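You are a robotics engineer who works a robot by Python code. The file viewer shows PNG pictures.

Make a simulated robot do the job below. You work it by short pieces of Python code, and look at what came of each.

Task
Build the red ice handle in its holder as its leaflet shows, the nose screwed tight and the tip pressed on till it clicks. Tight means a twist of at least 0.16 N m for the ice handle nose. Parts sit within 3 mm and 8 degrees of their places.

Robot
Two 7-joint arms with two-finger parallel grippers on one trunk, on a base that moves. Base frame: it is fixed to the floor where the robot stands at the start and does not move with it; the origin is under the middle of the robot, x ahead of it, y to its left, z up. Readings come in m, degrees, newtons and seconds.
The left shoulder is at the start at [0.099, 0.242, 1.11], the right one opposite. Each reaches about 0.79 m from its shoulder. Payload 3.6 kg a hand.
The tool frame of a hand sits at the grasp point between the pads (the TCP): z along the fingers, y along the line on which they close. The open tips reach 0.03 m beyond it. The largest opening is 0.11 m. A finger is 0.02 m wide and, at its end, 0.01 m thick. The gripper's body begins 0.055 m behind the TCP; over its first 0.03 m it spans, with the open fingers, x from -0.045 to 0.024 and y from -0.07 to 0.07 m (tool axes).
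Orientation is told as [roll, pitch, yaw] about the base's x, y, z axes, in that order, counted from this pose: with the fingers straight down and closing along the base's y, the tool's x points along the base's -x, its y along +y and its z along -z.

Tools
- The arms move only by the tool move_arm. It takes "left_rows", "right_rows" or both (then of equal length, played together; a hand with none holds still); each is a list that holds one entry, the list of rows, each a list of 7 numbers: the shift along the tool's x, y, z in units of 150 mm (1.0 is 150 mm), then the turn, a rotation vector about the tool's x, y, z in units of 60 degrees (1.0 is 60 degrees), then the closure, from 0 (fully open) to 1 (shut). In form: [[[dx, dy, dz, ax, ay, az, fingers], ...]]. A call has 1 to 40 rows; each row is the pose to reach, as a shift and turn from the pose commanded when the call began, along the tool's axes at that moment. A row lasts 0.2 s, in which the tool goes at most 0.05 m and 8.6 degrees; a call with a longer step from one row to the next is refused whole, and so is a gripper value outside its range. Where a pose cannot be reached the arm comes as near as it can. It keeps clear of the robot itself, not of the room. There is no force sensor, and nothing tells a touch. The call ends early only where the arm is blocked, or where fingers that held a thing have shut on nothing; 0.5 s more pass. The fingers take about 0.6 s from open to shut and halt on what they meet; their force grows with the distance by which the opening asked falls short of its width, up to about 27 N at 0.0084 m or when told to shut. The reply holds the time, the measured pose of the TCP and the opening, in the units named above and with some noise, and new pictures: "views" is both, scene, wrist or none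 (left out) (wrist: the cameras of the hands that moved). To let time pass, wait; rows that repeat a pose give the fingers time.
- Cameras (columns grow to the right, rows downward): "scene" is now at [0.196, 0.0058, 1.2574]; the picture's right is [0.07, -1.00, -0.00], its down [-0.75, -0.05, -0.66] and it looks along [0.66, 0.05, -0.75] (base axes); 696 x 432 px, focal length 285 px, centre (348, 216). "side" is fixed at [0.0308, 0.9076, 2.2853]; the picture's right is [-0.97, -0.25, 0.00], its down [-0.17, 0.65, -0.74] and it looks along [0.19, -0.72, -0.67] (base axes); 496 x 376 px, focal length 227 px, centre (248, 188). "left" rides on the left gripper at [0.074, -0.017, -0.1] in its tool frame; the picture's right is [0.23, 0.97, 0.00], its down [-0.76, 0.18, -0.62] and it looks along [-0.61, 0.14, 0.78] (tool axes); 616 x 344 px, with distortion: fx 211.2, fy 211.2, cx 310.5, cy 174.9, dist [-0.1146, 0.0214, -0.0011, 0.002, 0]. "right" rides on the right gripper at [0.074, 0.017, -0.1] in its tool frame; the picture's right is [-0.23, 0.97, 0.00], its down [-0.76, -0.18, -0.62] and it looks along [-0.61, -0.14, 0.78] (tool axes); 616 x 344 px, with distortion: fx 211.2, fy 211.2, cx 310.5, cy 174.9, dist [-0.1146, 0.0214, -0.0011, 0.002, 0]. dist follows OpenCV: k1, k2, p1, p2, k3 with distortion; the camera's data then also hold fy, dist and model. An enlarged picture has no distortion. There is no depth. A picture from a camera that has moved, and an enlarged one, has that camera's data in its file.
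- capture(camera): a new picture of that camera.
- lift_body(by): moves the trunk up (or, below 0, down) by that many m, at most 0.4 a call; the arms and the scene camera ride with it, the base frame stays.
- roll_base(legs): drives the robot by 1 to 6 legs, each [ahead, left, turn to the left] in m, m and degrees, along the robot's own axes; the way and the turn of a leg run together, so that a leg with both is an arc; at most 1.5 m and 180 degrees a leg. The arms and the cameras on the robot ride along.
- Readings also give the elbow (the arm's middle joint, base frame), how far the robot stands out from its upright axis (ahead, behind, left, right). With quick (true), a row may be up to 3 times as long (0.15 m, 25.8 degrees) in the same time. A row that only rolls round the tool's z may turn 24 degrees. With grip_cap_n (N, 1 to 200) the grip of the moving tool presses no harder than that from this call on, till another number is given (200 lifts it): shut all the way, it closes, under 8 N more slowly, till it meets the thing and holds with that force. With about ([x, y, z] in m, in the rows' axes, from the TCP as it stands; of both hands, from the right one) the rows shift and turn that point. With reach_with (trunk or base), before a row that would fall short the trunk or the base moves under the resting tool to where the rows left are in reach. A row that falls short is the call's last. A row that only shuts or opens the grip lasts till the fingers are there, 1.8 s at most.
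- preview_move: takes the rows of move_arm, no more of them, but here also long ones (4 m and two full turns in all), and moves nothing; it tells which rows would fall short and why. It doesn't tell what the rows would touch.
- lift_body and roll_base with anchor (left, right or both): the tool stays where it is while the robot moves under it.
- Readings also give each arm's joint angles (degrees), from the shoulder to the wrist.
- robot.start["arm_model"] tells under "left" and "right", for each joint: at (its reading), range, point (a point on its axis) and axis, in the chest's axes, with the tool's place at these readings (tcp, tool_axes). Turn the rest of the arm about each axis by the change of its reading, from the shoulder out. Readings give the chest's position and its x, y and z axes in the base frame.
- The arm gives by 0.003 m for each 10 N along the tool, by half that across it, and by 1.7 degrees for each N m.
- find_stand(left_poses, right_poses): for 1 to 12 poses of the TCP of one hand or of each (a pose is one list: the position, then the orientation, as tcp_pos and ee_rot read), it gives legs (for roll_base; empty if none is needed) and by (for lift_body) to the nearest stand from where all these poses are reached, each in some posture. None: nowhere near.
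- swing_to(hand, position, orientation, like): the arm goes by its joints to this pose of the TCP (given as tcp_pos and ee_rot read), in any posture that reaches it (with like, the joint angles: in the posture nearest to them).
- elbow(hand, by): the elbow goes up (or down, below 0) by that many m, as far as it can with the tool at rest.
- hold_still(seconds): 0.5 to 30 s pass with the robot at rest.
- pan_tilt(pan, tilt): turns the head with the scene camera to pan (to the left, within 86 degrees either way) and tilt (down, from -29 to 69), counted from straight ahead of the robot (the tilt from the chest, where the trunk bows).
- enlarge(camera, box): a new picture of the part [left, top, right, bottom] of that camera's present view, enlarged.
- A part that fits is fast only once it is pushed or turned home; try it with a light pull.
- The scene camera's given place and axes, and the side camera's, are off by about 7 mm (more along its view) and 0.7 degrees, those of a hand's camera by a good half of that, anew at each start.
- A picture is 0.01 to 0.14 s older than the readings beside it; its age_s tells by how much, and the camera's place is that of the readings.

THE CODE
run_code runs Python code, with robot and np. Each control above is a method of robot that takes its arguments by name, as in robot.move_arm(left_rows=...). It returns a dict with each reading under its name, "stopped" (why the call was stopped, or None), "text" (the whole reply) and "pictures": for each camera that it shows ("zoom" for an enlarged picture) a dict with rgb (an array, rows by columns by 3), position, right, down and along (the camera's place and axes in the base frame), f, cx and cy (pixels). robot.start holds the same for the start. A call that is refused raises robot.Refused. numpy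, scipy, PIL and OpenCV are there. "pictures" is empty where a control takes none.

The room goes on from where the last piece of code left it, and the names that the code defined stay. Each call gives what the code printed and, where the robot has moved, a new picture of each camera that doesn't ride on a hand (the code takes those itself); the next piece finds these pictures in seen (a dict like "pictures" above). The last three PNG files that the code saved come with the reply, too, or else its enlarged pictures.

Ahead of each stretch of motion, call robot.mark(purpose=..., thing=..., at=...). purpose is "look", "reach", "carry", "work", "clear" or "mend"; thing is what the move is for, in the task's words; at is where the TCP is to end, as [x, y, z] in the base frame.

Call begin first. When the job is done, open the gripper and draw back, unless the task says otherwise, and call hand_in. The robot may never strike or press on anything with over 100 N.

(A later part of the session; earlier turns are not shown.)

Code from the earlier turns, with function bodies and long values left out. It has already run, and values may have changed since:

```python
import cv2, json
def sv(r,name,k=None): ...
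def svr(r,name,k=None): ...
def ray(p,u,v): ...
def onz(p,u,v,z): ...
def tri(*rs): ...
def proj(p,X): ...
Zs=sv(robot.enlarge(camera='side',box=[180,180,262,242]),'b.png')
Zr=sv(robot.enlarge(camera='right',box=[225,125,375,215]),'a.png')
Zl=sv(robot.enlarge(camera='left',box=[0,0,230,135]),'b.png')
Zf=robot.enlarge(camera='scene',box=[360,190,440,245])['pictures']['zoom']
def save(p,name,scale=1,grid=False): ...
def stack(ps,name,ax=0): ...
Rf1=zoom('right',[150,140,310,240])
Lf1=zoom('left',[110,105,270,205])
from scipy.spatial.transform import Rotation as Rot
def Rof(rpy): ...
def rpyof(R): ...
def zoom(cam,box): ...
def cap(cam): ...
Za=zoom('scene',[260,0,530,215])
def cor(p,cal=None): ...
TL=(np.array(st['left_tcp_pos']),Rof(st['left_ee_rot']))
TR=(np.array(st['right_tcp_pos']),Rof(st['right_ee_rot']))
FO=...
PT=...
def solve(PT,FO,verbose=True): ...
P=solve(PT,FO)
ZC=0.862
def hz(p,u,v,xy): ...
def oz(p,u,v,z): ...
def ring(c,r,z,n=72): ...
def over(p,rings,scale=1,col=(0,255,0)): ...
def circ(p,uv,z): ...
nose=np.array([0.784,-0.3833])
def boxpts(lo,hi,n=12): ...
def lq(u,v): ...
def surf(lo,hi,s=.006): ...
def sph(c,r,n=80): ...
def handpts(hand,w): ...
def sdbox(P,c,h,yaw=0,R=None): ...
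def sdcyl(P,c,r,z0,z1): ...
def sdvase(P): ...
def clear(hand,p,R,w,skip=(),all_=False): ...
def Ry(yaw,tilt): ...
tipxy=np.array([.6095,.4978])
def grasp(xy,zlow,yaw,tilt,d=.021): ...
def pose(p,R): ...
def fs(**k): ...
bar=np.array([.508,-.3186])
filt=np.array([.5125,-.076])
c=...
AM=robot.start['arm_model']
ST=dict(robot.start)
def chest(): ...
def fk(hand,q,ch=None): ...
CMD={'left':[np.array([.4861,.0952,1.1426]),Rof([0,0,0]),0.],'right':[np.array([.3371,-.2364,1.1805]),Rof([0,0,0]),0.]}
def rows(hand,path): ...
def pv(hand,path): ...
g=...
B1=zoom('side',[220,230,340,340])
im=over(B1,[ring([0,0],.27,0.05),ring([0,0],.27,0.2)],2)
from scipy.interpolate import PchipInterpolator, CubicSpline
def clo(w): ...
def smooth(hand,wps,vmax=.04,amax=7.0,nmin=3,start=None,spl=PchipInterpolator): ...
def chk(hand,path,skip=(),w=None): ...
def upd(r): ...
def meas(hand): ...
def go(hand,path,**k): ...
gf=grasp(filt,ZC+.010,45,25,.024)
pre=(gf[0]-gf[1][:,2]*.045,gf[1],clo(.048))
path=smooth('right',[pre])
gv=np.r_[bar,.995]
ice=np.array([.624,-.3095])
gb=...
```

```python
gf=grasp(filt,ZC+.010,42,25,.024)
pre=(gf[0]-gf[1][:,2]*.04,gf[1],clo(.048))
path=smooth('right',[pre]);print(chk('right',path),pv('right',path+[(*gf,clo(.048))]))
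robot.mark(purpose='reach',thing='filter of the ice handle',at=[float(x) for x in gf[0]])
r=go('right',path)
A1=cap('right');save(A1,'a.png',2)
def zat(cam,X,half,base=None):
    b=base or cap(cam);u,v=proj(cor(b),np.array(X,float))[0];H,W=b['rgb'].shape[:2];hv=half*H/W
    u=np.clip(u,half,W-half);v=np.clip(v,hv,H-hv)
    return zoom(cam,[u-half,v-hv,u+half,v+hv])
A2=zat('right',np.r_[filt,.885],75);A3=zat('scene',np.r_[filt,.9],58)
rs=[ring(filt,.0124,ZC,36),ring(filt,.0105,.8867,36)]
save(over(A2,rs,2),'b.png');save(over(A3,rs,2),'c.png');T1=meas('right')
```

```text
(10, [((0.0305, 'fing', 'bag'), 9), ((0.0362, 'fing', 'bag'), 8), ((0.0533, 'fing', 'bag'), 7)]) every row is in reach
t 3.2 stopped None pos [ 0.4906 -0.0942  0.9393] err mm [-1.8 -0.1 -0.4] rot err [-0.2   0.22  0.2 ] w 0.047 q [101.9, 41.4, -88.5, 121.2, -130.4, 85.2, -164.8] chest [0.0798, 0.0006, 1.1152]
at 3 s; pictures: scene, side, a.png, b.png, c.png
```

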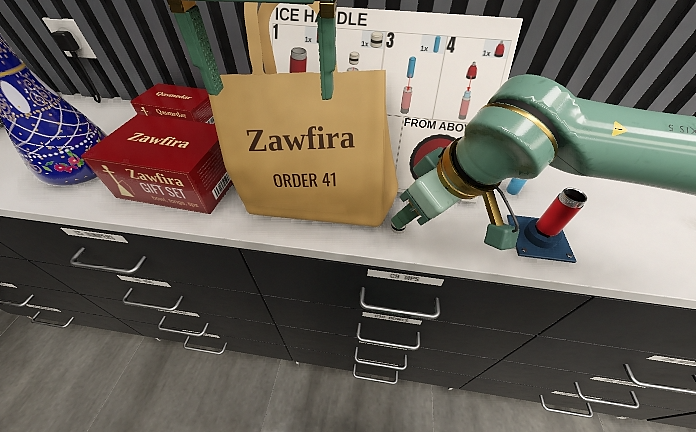

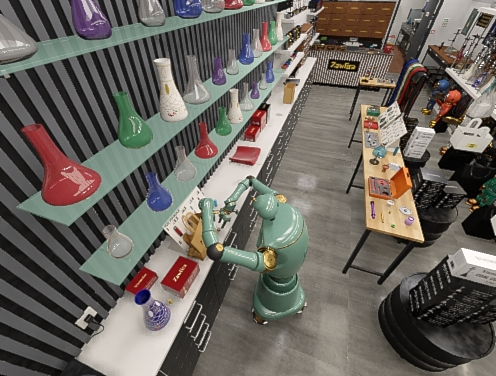

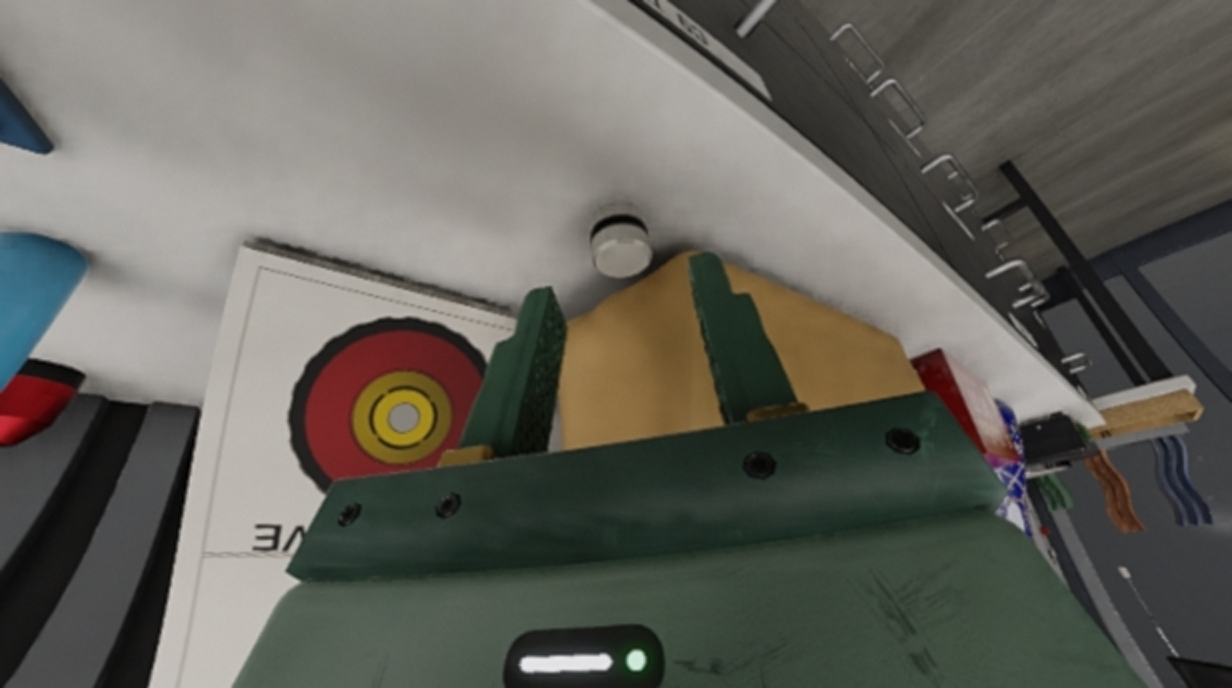

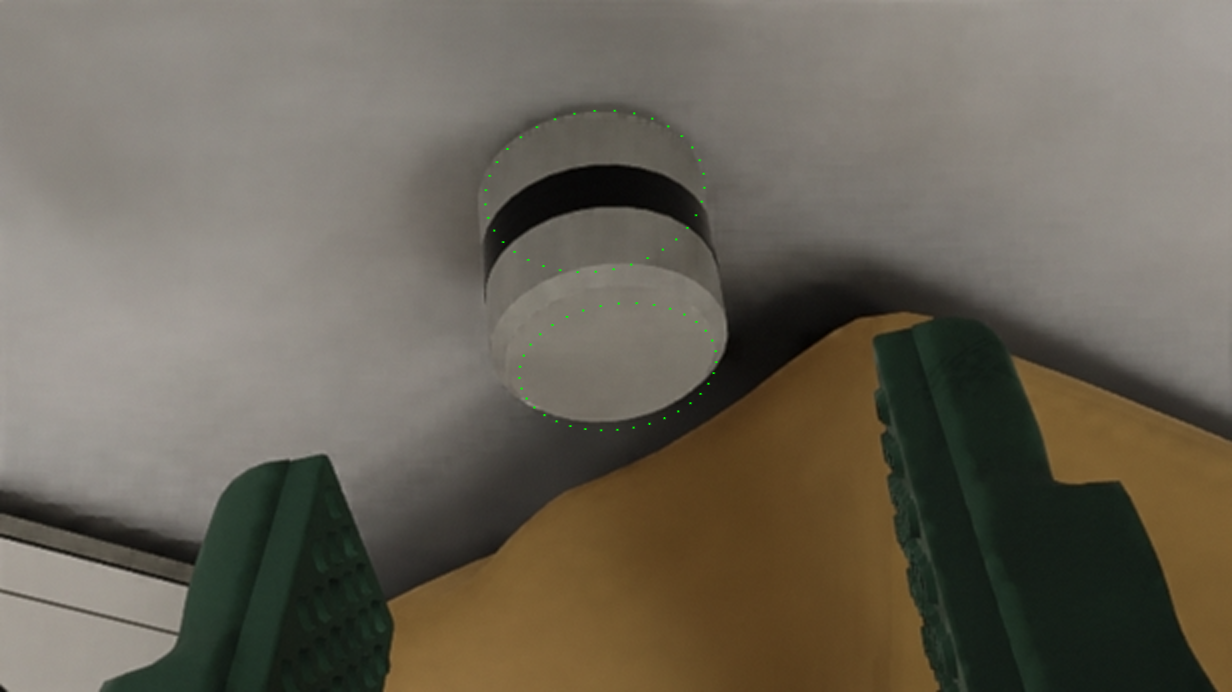

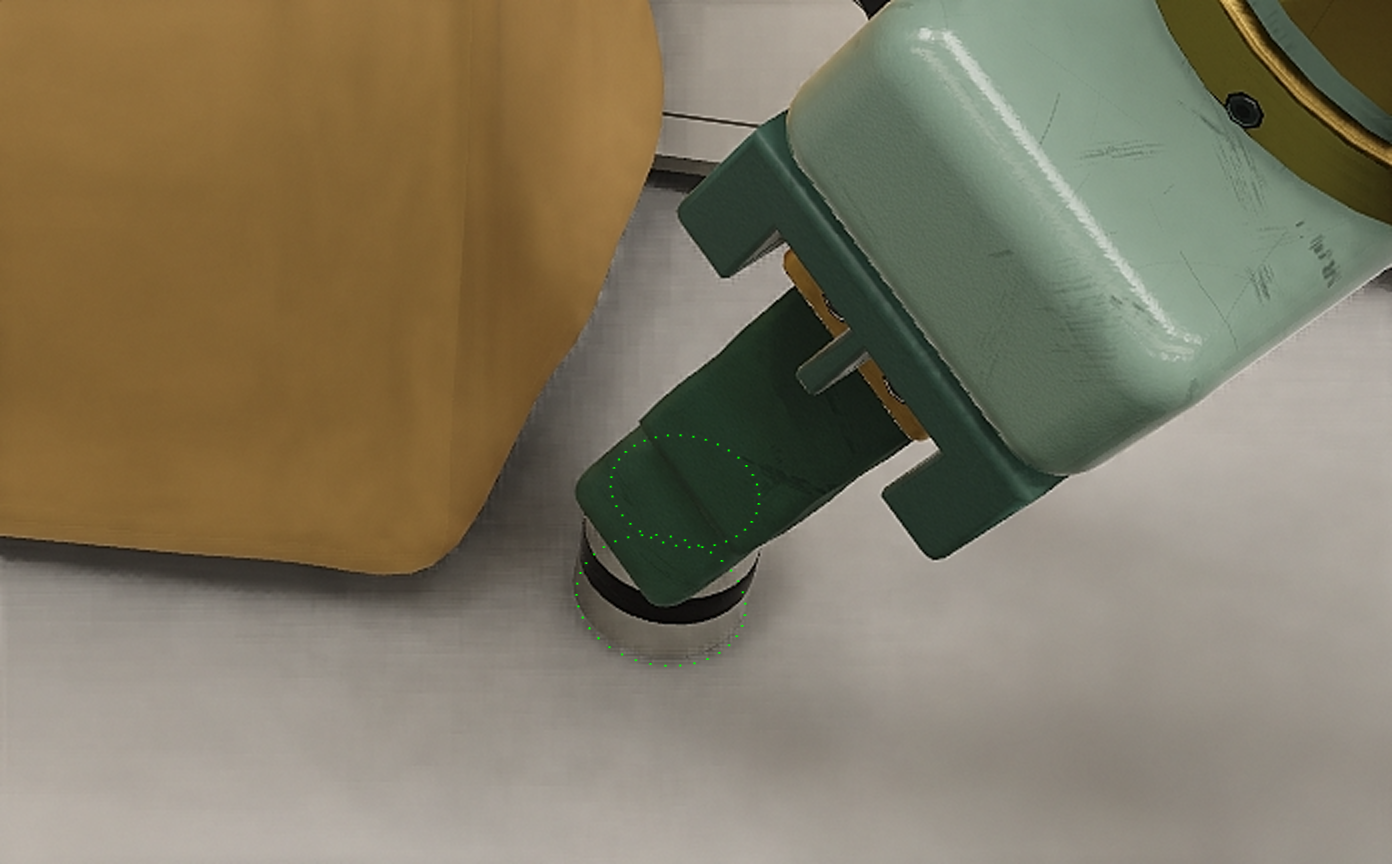

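```python
ps=np.array([np.r_[(c:=cap('right'))['position'],c['along']] for i in range(6)]);print(ps.mean(0),ps.std(0),A2['position'])
A4=zat('right',P['ring'],52,A1)
def blob(p,u,v,tol=25):
    im=cv2.GaussianBlur(p['rgb'],(0,0),1);m=np.zeros((im.shape[0]+2,im.shape[1]+2),np.uint8)
    cv2.floodFill(im.copy(),m,(int(u),int(v)),0,(tol,)*3,(tol,)*3,cv2.FLOODFILL_FIXED_RANGE|cv2.FLOODFILL_MASK_ONLY|4|(1<<8))
    y,x=np.nonzero(m[1:-1,1:-1]);return x.mean(),y.mean(),len(x)
b=blob(A4,308,173);print(b,blob(Za,434,327),blob(Zr,600,254),blob(Lf1,192,97))
PT['ring']=[(A4,*b[:2]),(Za,*blob(Za,434,327)[:2]),(Zr,*blob(Zr,600,254)[:2]),(Lf1,*blob(Lf1,192,97)[:2])]
PT['filt']=[(Zf,347.5,234),(Zl,529,188),(Zs,235,294),(A2,304.8,176.8)]
FO+=[(A2,163.3,227.3,T1,1,-1,.0235),(A2,196.3,310,T1,-1,-1,.0235),(A2,436.3,168.8,T1,1,1,.0235)]
P=solve(PT,FO)
def fitrev(views,c0,levels):
    """views: list of (pic,[(level,u,v)]); levels: {name:(r,z)} with None for free r"""
    pass
print(circ(A2,[(240,98),(255,70),(300,54.5),(335,62),(352,85)],.864),circ(A2,[(244,165),(265,141),(312,131.5),(350,143),(363,163)],.883))
stack([over(A4,[P['ring'][None]]),over(A2,[ring(P['filt'],.0126,ZC+.002,36),ring(P['filt'],.0107,P['filt'][2],36)])],'a.png',1)
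```

```text
[ 0.3982 -0.1553  1.      0.7456  0.4848 -0.4572] [0. 0. 0. 0. 0. 0.] [ 0.3982 -0.1553  1.    ]
(np.float64(318.5228191796649), np.float64(158.4850760639322), 5193) (np.float64(433.99378881987576), np.float64(327.7826086956522), 161) (np.float64(599.8431876606684), np.float64(254.31619537275066), 389) (np.float64(192.28355704697987), np.float64(96.82046979865771), 596)
scene [ 9.7  4.8 -3.6] [-0.09  0.64  0.2 ] sd [1.3 1.  0.8]
side [0.6 0.9 3.8] [-0.27  0.05  0.07] sd [6.4 6.4 8.8]
left [ 3.8 -1.3  3. ] [0.01 0.66 0.08] sd [0.5 0.8 1. ]
right [-0.5 -2.4 -2.3] [-0.25 -0.2   0.32] sd [0.5 0.7 0.9]
g [-0.0005  0.0006  0.0001] cost 12.602183453531332
boltNL [ 0.478  -0.2817  0.867 ] [1.4 1.1 1.8]
boltFL [ 0.5476 -0.2879  0.867 ] [1.7 1.3 1.9]
boltNR [ 0.472  -0.3519  0.866 ] [1.9 1.7 2.5]
mouth [ 0.5085 -0.3195  0.9652] [1.7 1.3 1.8]
icetop [ 0.6244 -0.31    0.9341] [1.9 1.4 1.7]
filt [ 0.513  -0.0761  0.8842] [0.8 0.5 1. ]
ring [ 0.6227 -0.1475  0.9239] [1.5 0.7 1. ]
boxNLtop [0.5512 0.462  0.9611] [2.4 2.9 2.2]
boxNLbot [0.5512 0.4622 0.8643] [2.5 2.9 2.7]
boxFLtop [0.6866 0.4421 0.9613] [3.  2.7 2.1]
f right [-0.26  0.15]; f right [-0.45  0.15]; f right [-0.18  0.29]; f right [-0.02 -0.01]; f left [-0.13  0.24]; f left [-0.01  0.02]; f left [ 0.2  -0.17]; f left [-0.03 -0.1 ]; f scene [-0.27  0.22]; f scene [ 0.21 -0.06]; f scene [ 0.15 -0.57]; f scene [-0.07  0.13]; f right [ 0.52 -0.35]; f right [ 0.54 -0.1 ]; f right [-0.11 -0.33]; boltNL scene [-0.03 -0.1 ]; boltNL right [-0.11 -0.11]; boltNL left [ 0.04 -0.06]; boltFL scene [-0.01 -0.23]; boltFL right [-0.17 -0.38]; boltFL left [ 0.06 -0.02]; boltNR scene [-0.01 -0.04]; boltNR right [-0.05 -0.07]; mouth scene [-0.12 -0.16]; mouth right [-0.25  0.01]; mouth side [1.02 0.52]; icetop scene [0.22 0.14]; icetop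 right [0.3  0.18]; icetop left [ 0.04 -0.2 ]; icetop side [-1.05  0.2 ]; filt scene [-0.07  0.49]; filt left [-0.25  0.58]; filt side [ 0.08 -0.7 ]; filt right [-0.01  0.23]; ring right [ 0.03 -0.07]; ring scene [0.56 0.07]; ring right [0.19 0.5 ]; ring left [ 0.11 -0.22]; boxNLtop scene [ 0.02 -0.04]; boxNLtop side [0.05 0.05]; boxNLbot scene [-0.09  0.22]; boxNLbot side [-0.26 -0.23]; boxFLtop scene [ 0.1  -0.17]; boxFLtop side [0.16 0.22]; (array([ 0.5106, -0.0773]), np.float64(0.012547046421627536)) (array([ 0.5131, -0.0766]), np.float64(0.013034062790802558))
at 3 s; pictures: a.png
```

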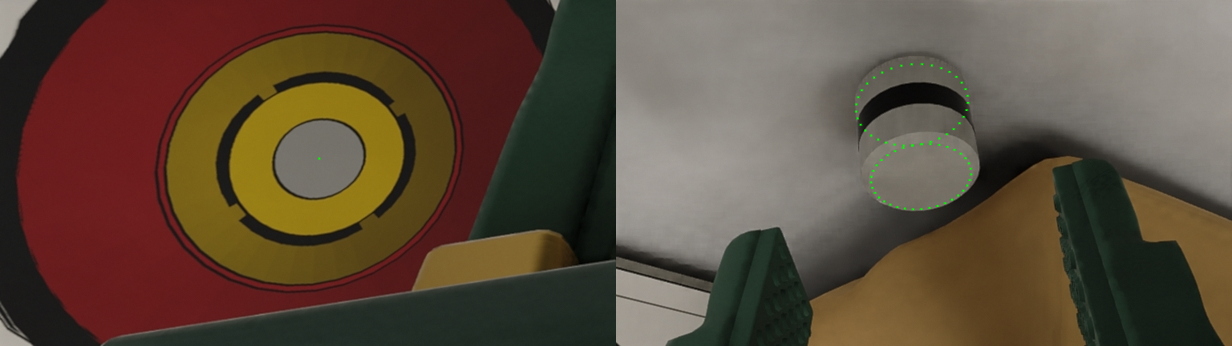

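```python
ZC=0.860
def camM(p):
    M=np.c_[p['right'],p['down'],p['along']];U,_,Vt=np.linalg.svd(M);return U@Vt
MS={'left':[],'right':[]}
def addm(hand,p,T): MS[hand].append((T[1].T@(p['position']-T[0]),T[1].T@camM(p)))
addm('right',Rf1,TR);addm('right',A2,T1);addm('left',Lf1,TL)
def tool(hand,p=None):
    p=p or cap(hand);t=np.mean([m[0] for m in MS[hand]],0);M=Rot.from_matrix([m[1] for m in MS[hand]]).mean().as_matrix()
    R=camM(p)@M.T;return p['position']-R@t,R
filt=np.array([.5128,-.0762]);bar=P['mouth'][:2].copy();ZM=P['mouth'][2]
off=tool('right')[0]-CMD['right'][0];print(off)
gf=grasp(filt,ZC+.009,42,25,.023)
tg=(gf[0]-off,gf[1],clo(.048))
path=smooth('right',[tg],vmax=.02)
r=go('right',path+[(tg[0],tg[1],1.0)],grip_cap_n=12)
A5=cap('right');addm('right',A5,meas('right'));print([m[0] for m in MS['right']])
A6=zat('right',np.r_[filt,.88],60,A5);A7=zat('scene',np.r_[filt,.9],58)
rs=[ring(filt,.0128,ZC+.002,36),ring(filt,.0107,.8842,36)]
save(over(A6,rs,2),'b.png');save(over(A7,rs,1),'c.png');T2=tool('right')
```

```text
[-0.002  -0.0006  0.0002]
t 6.3 stopped None pos [ 0.508  -0.0823  0.9   ] err mm [ 0.4 -0.2 -0.2] rot err [-0.13 -0.12  0.32] w 0.0246 q [99.3, 38.2, -93.3, 116.5, -133.1, 78.8, -162.4] chest [0.0794, -0.0006, 1.1156]
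[array([ 0.074 ,  0.0173, -0.0993]), array([ 0.0741,  0.0168, -0.1009]), array([ 0.0746,  0.0186, -0.1005])]
at 7 s; pictures: scene, side, b.png, c.png
```

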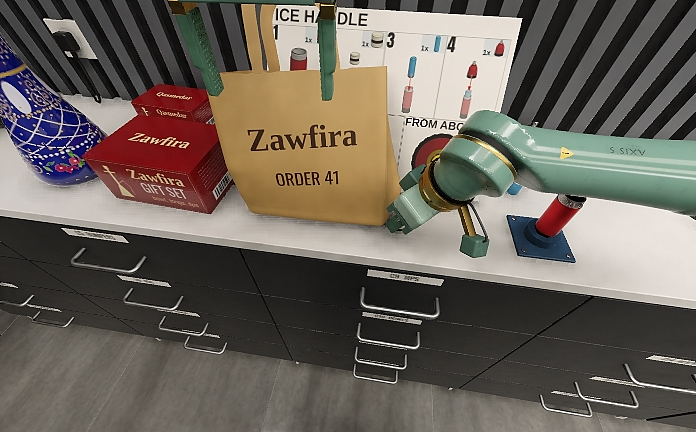

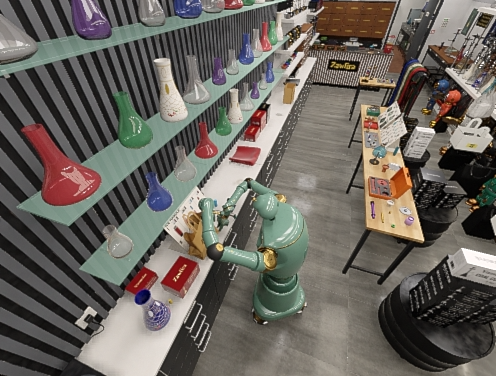

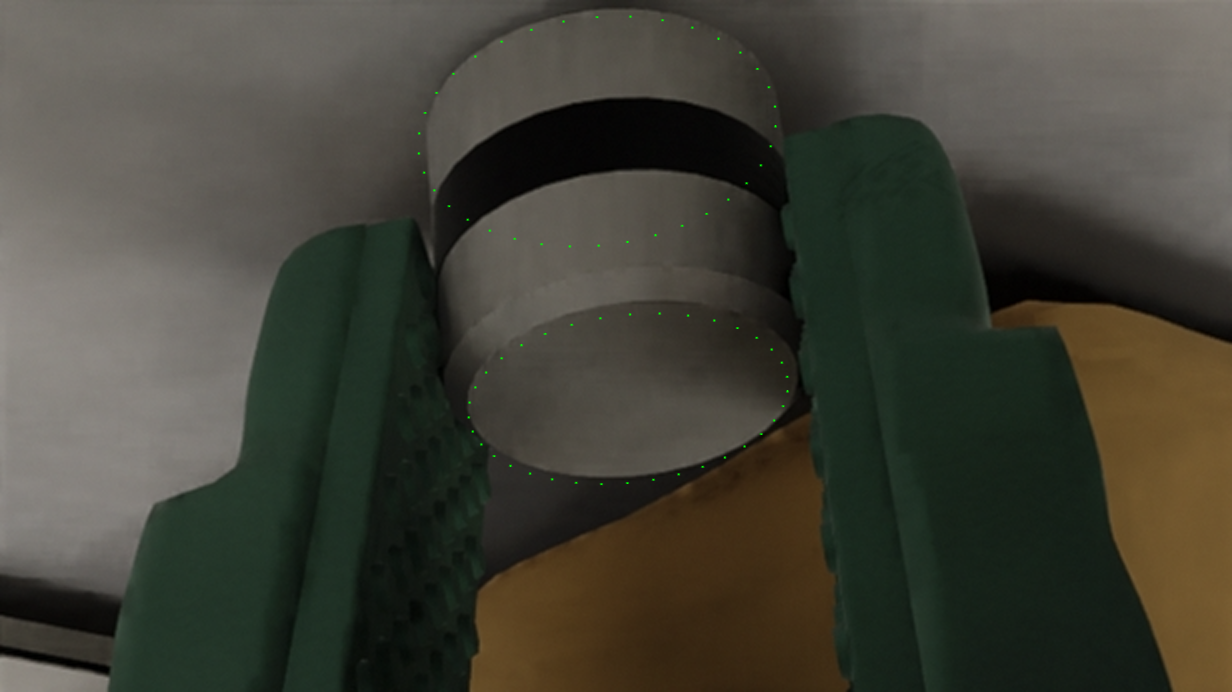

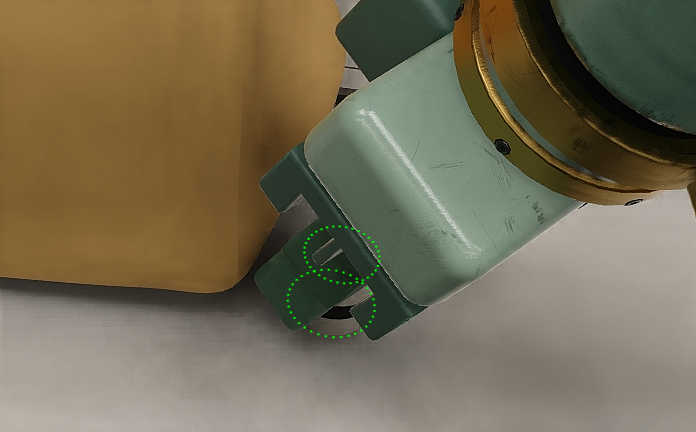

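```python
MS['right']+= [(np.array([.074,.017,-.1]),np.mean([m[1] for m in MS['right']],0))]*4
T2=tool('right')
hb=T2[1].T@(np.r_[filt+[-.0004,0],ZC]-T2[0]);print('bottom in tool',hb);hb[1]=0
def at(xy,z,R,h): return np.r_[xy[:2],z]-R@h
Rb=Ry(5,25);off=np.array([-.001,-.0004,0])
end=at(bar,ZM+.008,Rb,hb)-off
c0=CMD['right'][0]
path=smooth('right',[(c0+[-.008,-.012,.045],Ry(40,25),1),(at([.49,-.2],ZM+.025,Ry(20,25),hb),Ry(20,25),1),(end+[0,.02,.016],Rb,1),(end,Rb,1)],vmax=.035)
print(chk('right',path,w=.025,skip=[('fing','counter')]),pv('right',path))
robot.mark(purpose='carry',thing='filter of the ice handle',at=[float(x) for x in at(bar,ZM-.007,Rb,hb)])
r=go('right',path)
def look(hand,X,rs,hh=70,hs=58,tag=''):
    b=cap(hand);addm(hand,b,meas(hand));a=zat(hand,X,hh,b);s=zat('scene',X,hs)
    save(over(a,rs,2),'b.png');save(over(s,rs,2),'c.png');return a,s
T3=tool('right');fb=T3[0]+T3[1]@hb;print('filter bottom',fb,'bar',bar)
B2,B3=look('right',np.r_[bar,ZM+.005],[ring(bar,.016,ZM,36),ring(fb,.0128,fb[2]+.002,24),ring(fb,.0107,fb[2]+.024,24)])
```

```text
bottom in tool [0.0094 0.0002 0.0398]
(12, [((0.0139, 'fing', 'bag'), 0), ((0.0148, 'fing', 'barrel'), 11), ((0.0201, 'fing', 'barrel'), 10)]) every row is in reach
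t 14.1 stopped None pos [ 0.5015 -0.3189  1.014 ] err mm [0.3 0.9 0.8] rot err [ 0.1  -0.09 -0.06] w 0.0246 q [115.5, 72.0, -89.7, 122.3, -127.4, 97.0, -163.2] chest [0.0795, -0.0007, 1.1155]
filter bottom [ 0.5089 -0.3183  0.9725] bar [ 0.5085 -0.3195]
at 14 s; pictures: scene, side, b.png, c.png
```

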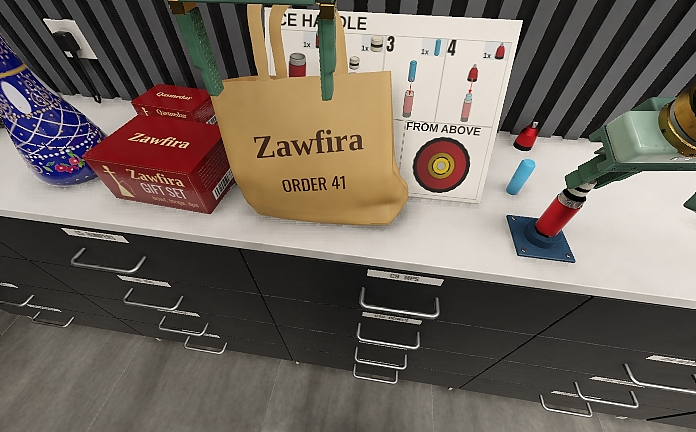

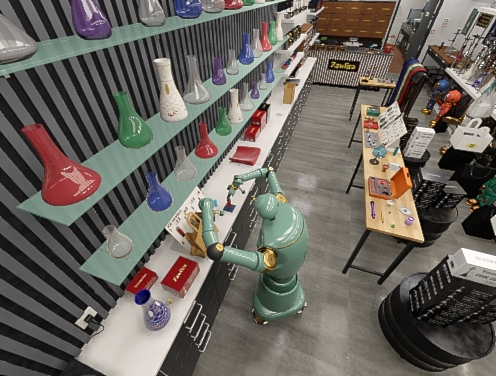

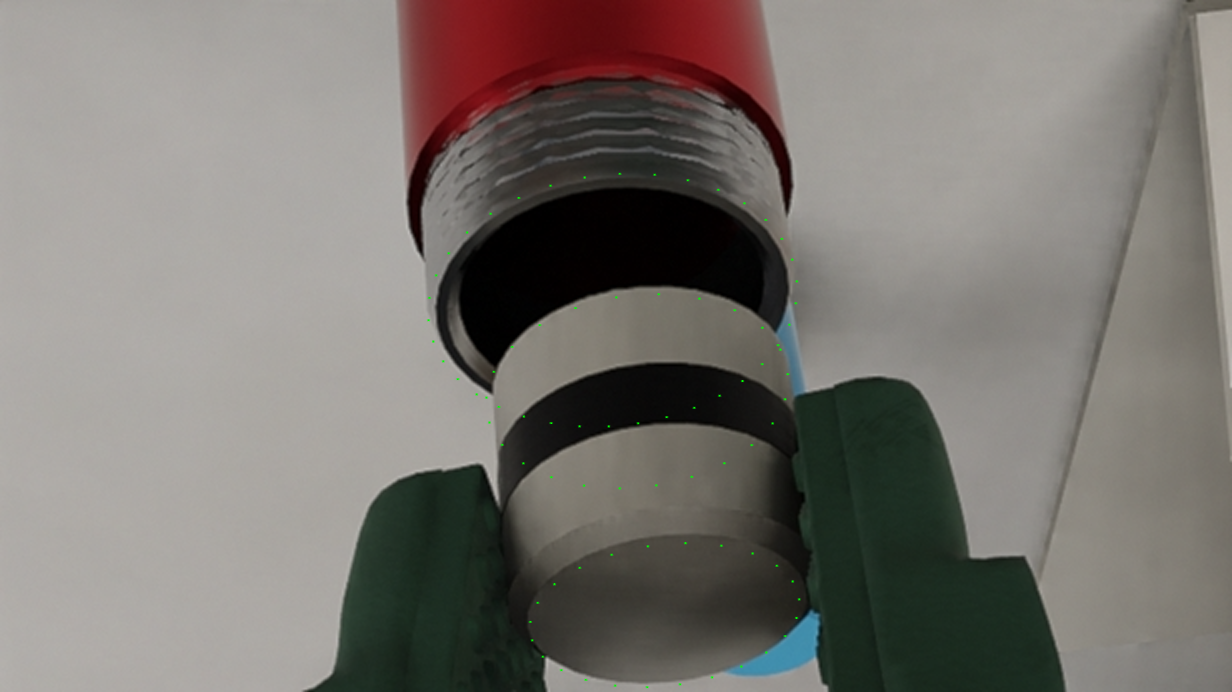

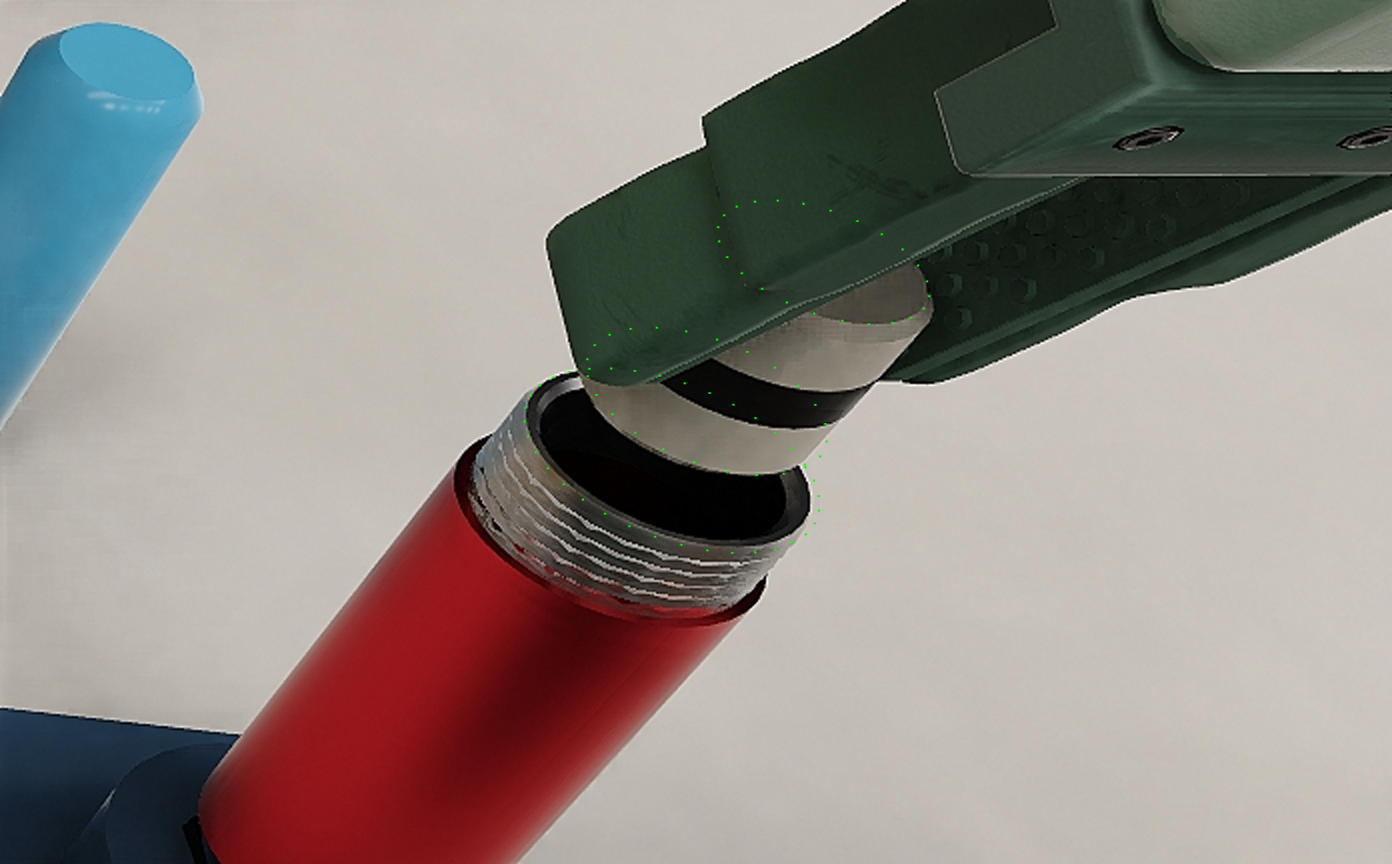

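```python
c0=CMD['right'][0];d=np.array([-.0002,-.0013,0])
path=[(c0+d+[0,0,-z],Rb,1) for z in (.002,.007,.012,.0142)]
r=go('right',path)
T3=tool('right');fb=T3[0]+T3[1]@hb;print('filter bottom',fb,'bar',bar)
B4,B5=look('right',np.r_[bar,ZM+.005],[ring(bar,.016,ZM,36),ring(fb,.0107,fb[2]+.024,24)])
```

```text
t 15.3 stopped None pos [ 0.4997 -0.3202  0.999 ] err mm [-1.3  0.9 -0. ] rot err [ 0.1  -0.09 -0.06] w 0.0246 q [113.6, 72.7, -90.2, 122.9, -128.2, 94.8, -162.2] chest [0.0794, -0.0007, 1.1155]
filter bottom [ 0.509  -0.3203  0.9607] bar [ 0.5085 -0.3195]
at 15 s; pictures: scene, side, b.png, c.png
```

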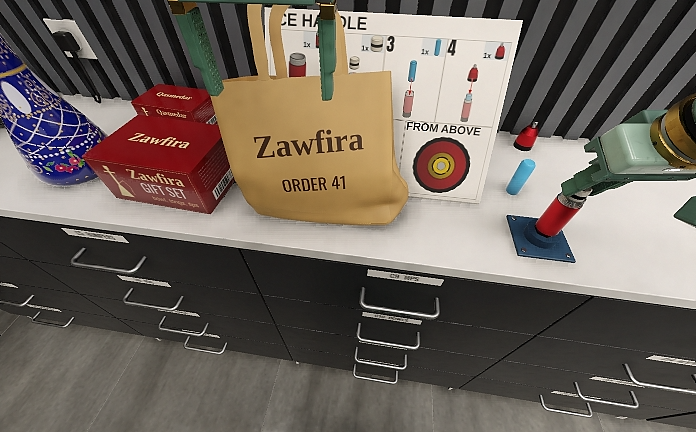

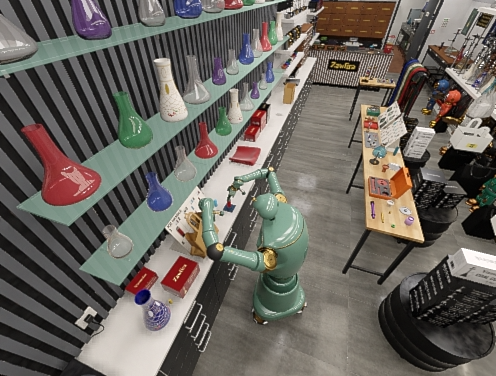

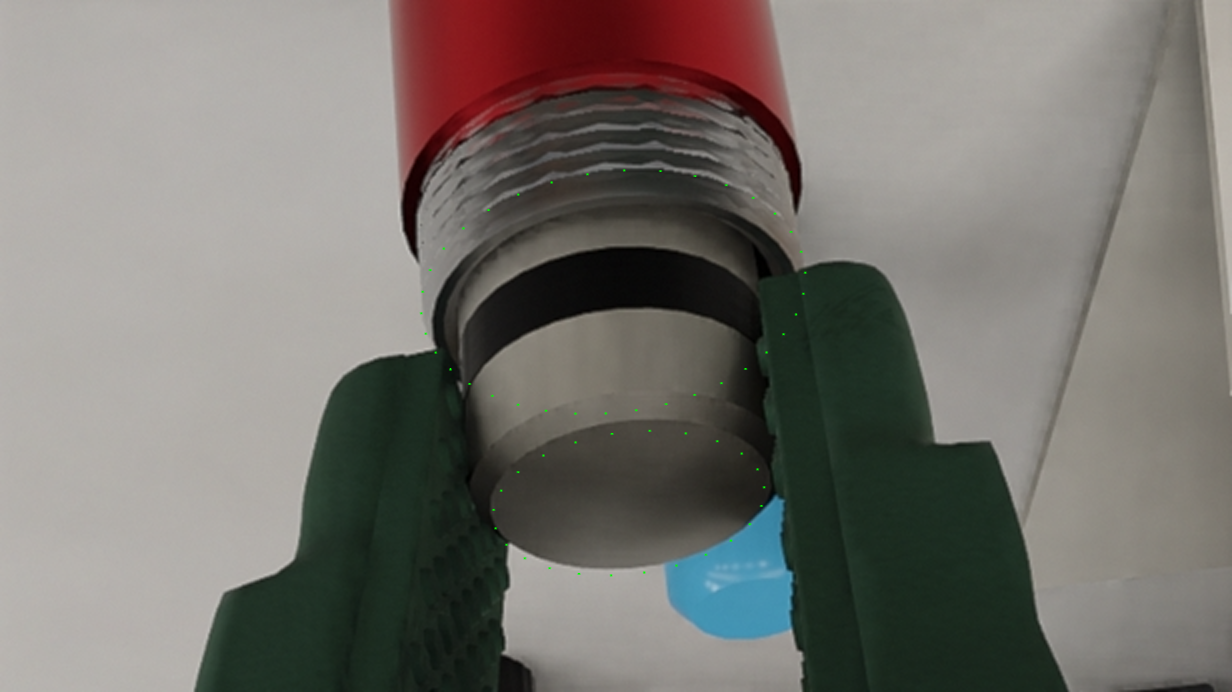

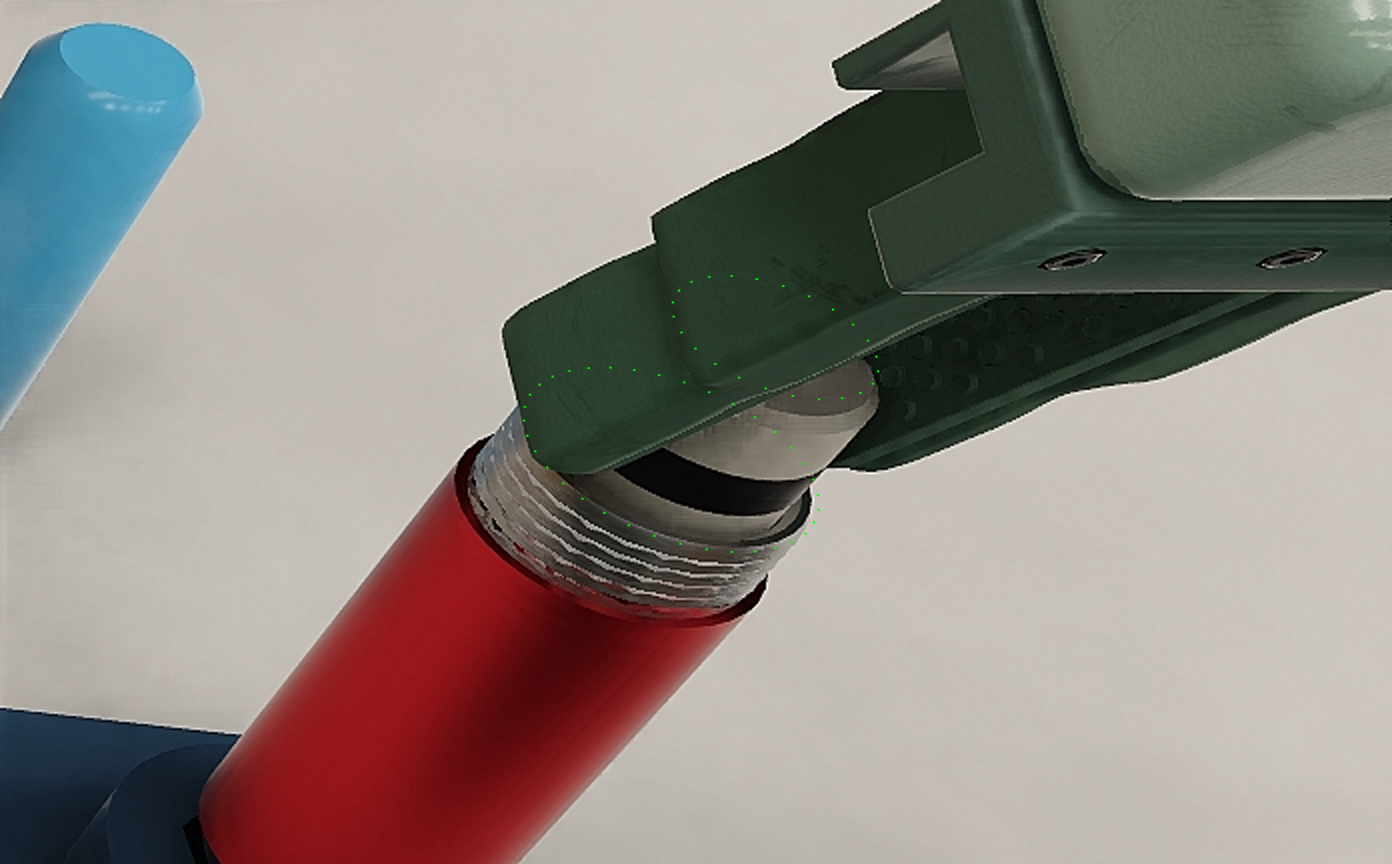

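```python
OFF={'right':np.array([-.0007,.0005,.0002]),'left':np.zeros(3)}
def tool(hand): return CMD[hand][0]+OFF[hand],CMD[hand][1]
def fix(p):
    """replace the noisy pose of a hand camera's picture by the one from the commanded pose"""
    h=p['cam']
    if h not in MS: return p
    t=np.array([.074,.017 if h=='right' else -.017,-.1]);M=Rot.from_matrix([m[1] for m in MS[h]]).mean().as_matrix()
    P_,R=tool(h);q=dict(p);q['raw']=p['position'];q['position']=P_+R@t;q['right'],q['down'],q['along']=(R@M).T;return q
def look(hand,X,rs,hh=70,hs=58,sc=2):
    b=cap(hand);addm(hand,b,meas(hand));a=fix(zat(hand,X,hh,b));s=zat('scene',X,hs)
    print('cam raw-cmd',((a['raw']-a['position'])*1000).round(1))
    save(over(a,rs,sc),'b.png');save(over(s,rs,sc),'c.png');return a,s
ice=P['icetop'][:2].copy();ZI=P['icetop'][2]
gi=grasp(ice,ZI-.018,0,25,.021)
c0=CMD['right'][0]
robot.mark(purpose='clear',thing='filter of the ice handle',at=[float(x) for x in c0])
r=go('right',[(c0,Rb,clo(.048))])
pre=(gi[0]-gi[1][:,2]*.025,gi[1],clo(.048))
path=smooth('right',[(c0+[.03,.002,.012],Ry(3,25),clo(.048)),(pre[0]+[-.02,0,.025],gi[1],clo(.048)),pre],vmax=.03)
print(chk('right',path+[(*gi,clo(.048))]),pv('right',path+[(*gi,0)]))
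robot.mark(purpose='reach',thing='ice stick',at=[float(x) for x in gi[0]])
r=go('right',path)
C2,C3=look('right',np.r_[ice,ZI-.01],[ring(ice,.0125,ZI-.004,36),ring(ice,.0093,ZI,24),ring(ice,.0125,ZC+.004,24)],sc=1.5)
save(cap('right'),'a.png',1.5)
```

```text
t 15.8 stopped None pos [ 0.5005 -0.3202  0.9993] err mm [-0.5  0.9  0.3] rot err [ 0.09  0.01 -0.06] w 0.0483 q [113.5, 72.7, -90.2, 123.0, -128.3, 94.8, -162.0] chest [0.0794, -0.0007, 1.1155]
(8, [((0.0062, 'fing', 'barrel'), 0), ((0.017, 'fing', 'barrel'), 1), ((0.0267, 'cam', 'barrel'), 7)]) every row is in reach
t 17.7 stopped None pos [ 0.605  -0.3104  0.9697] err mm [ 0.1 -0.4 -0.5] rot err [-0.27 -0.    0.17] w 0.0483 q [107.7, 56.5, -91.1, 99.7, -130.4, 89.0, -161.2] chest [0.0794, -0.0008, 1.1155]
cam raw-cmd [-1.6  0.1 -0.2]
at 19 s; pictures: scene, side, b.png, c.png, a.png
```

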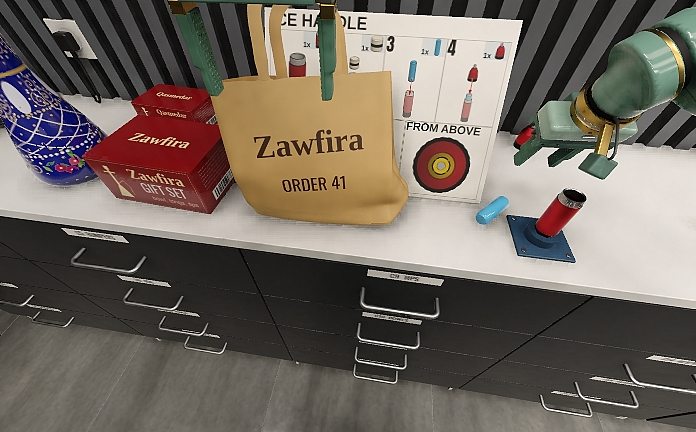

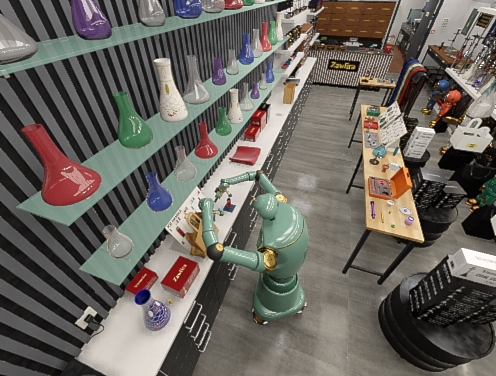

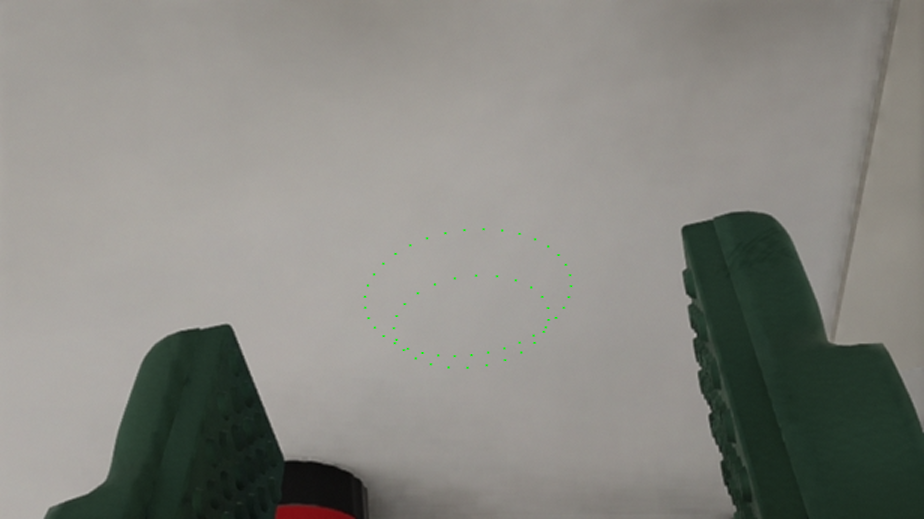

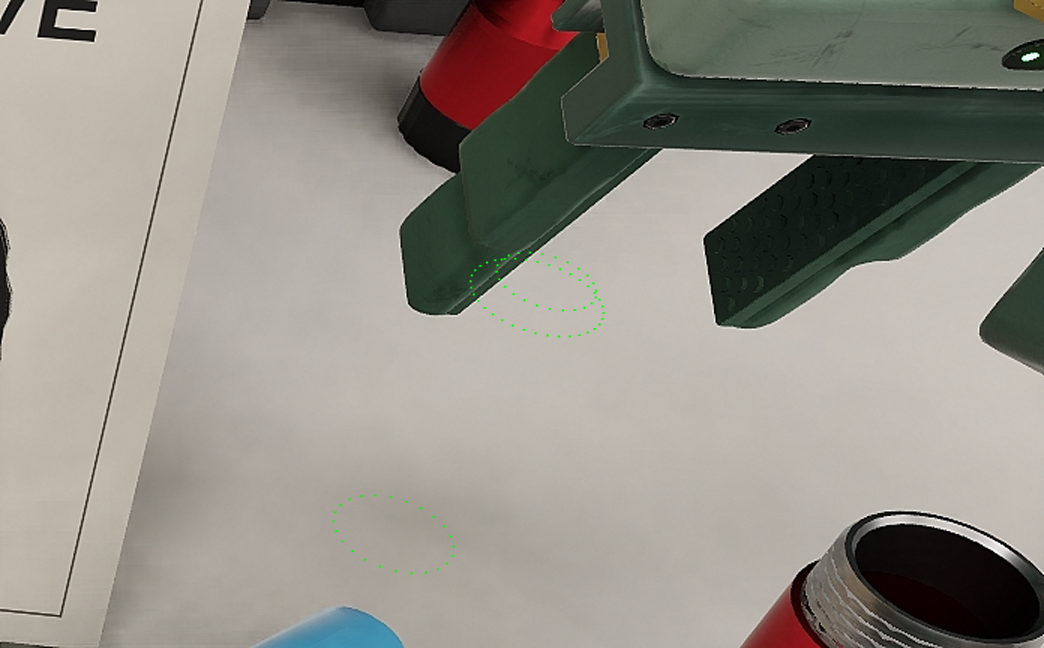

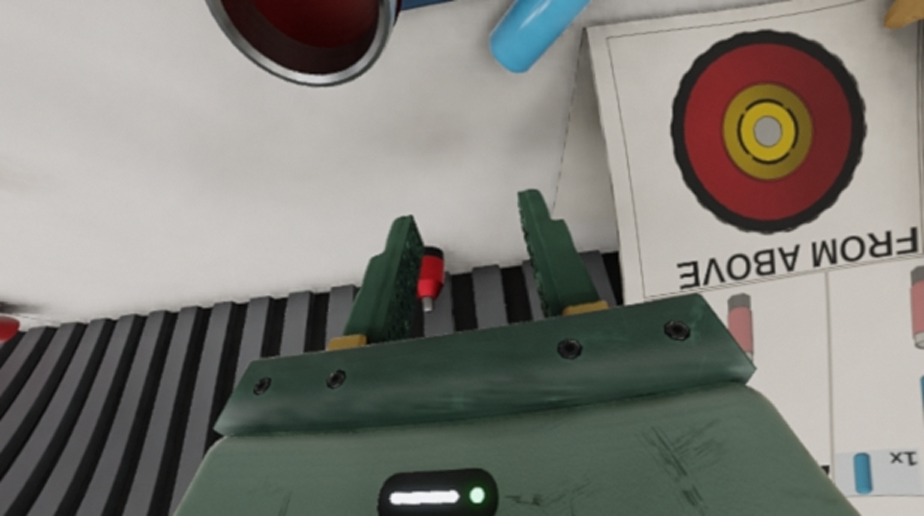

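```python
D1=zoom('scene',[440,175,556,247]);save(D1,'a.png',2)
D2=fix(zoom('right',[290,0,430,78]));save(D2,'b.png',1.5)
D3=zat('left',[.57,-.245,.872],60);D4=zat('side',[.57,-.245,.872],41);stack([D3,D4],'c.png',1)
```

```text
at 19 s; pictures: a.png, b.png, c.png
```

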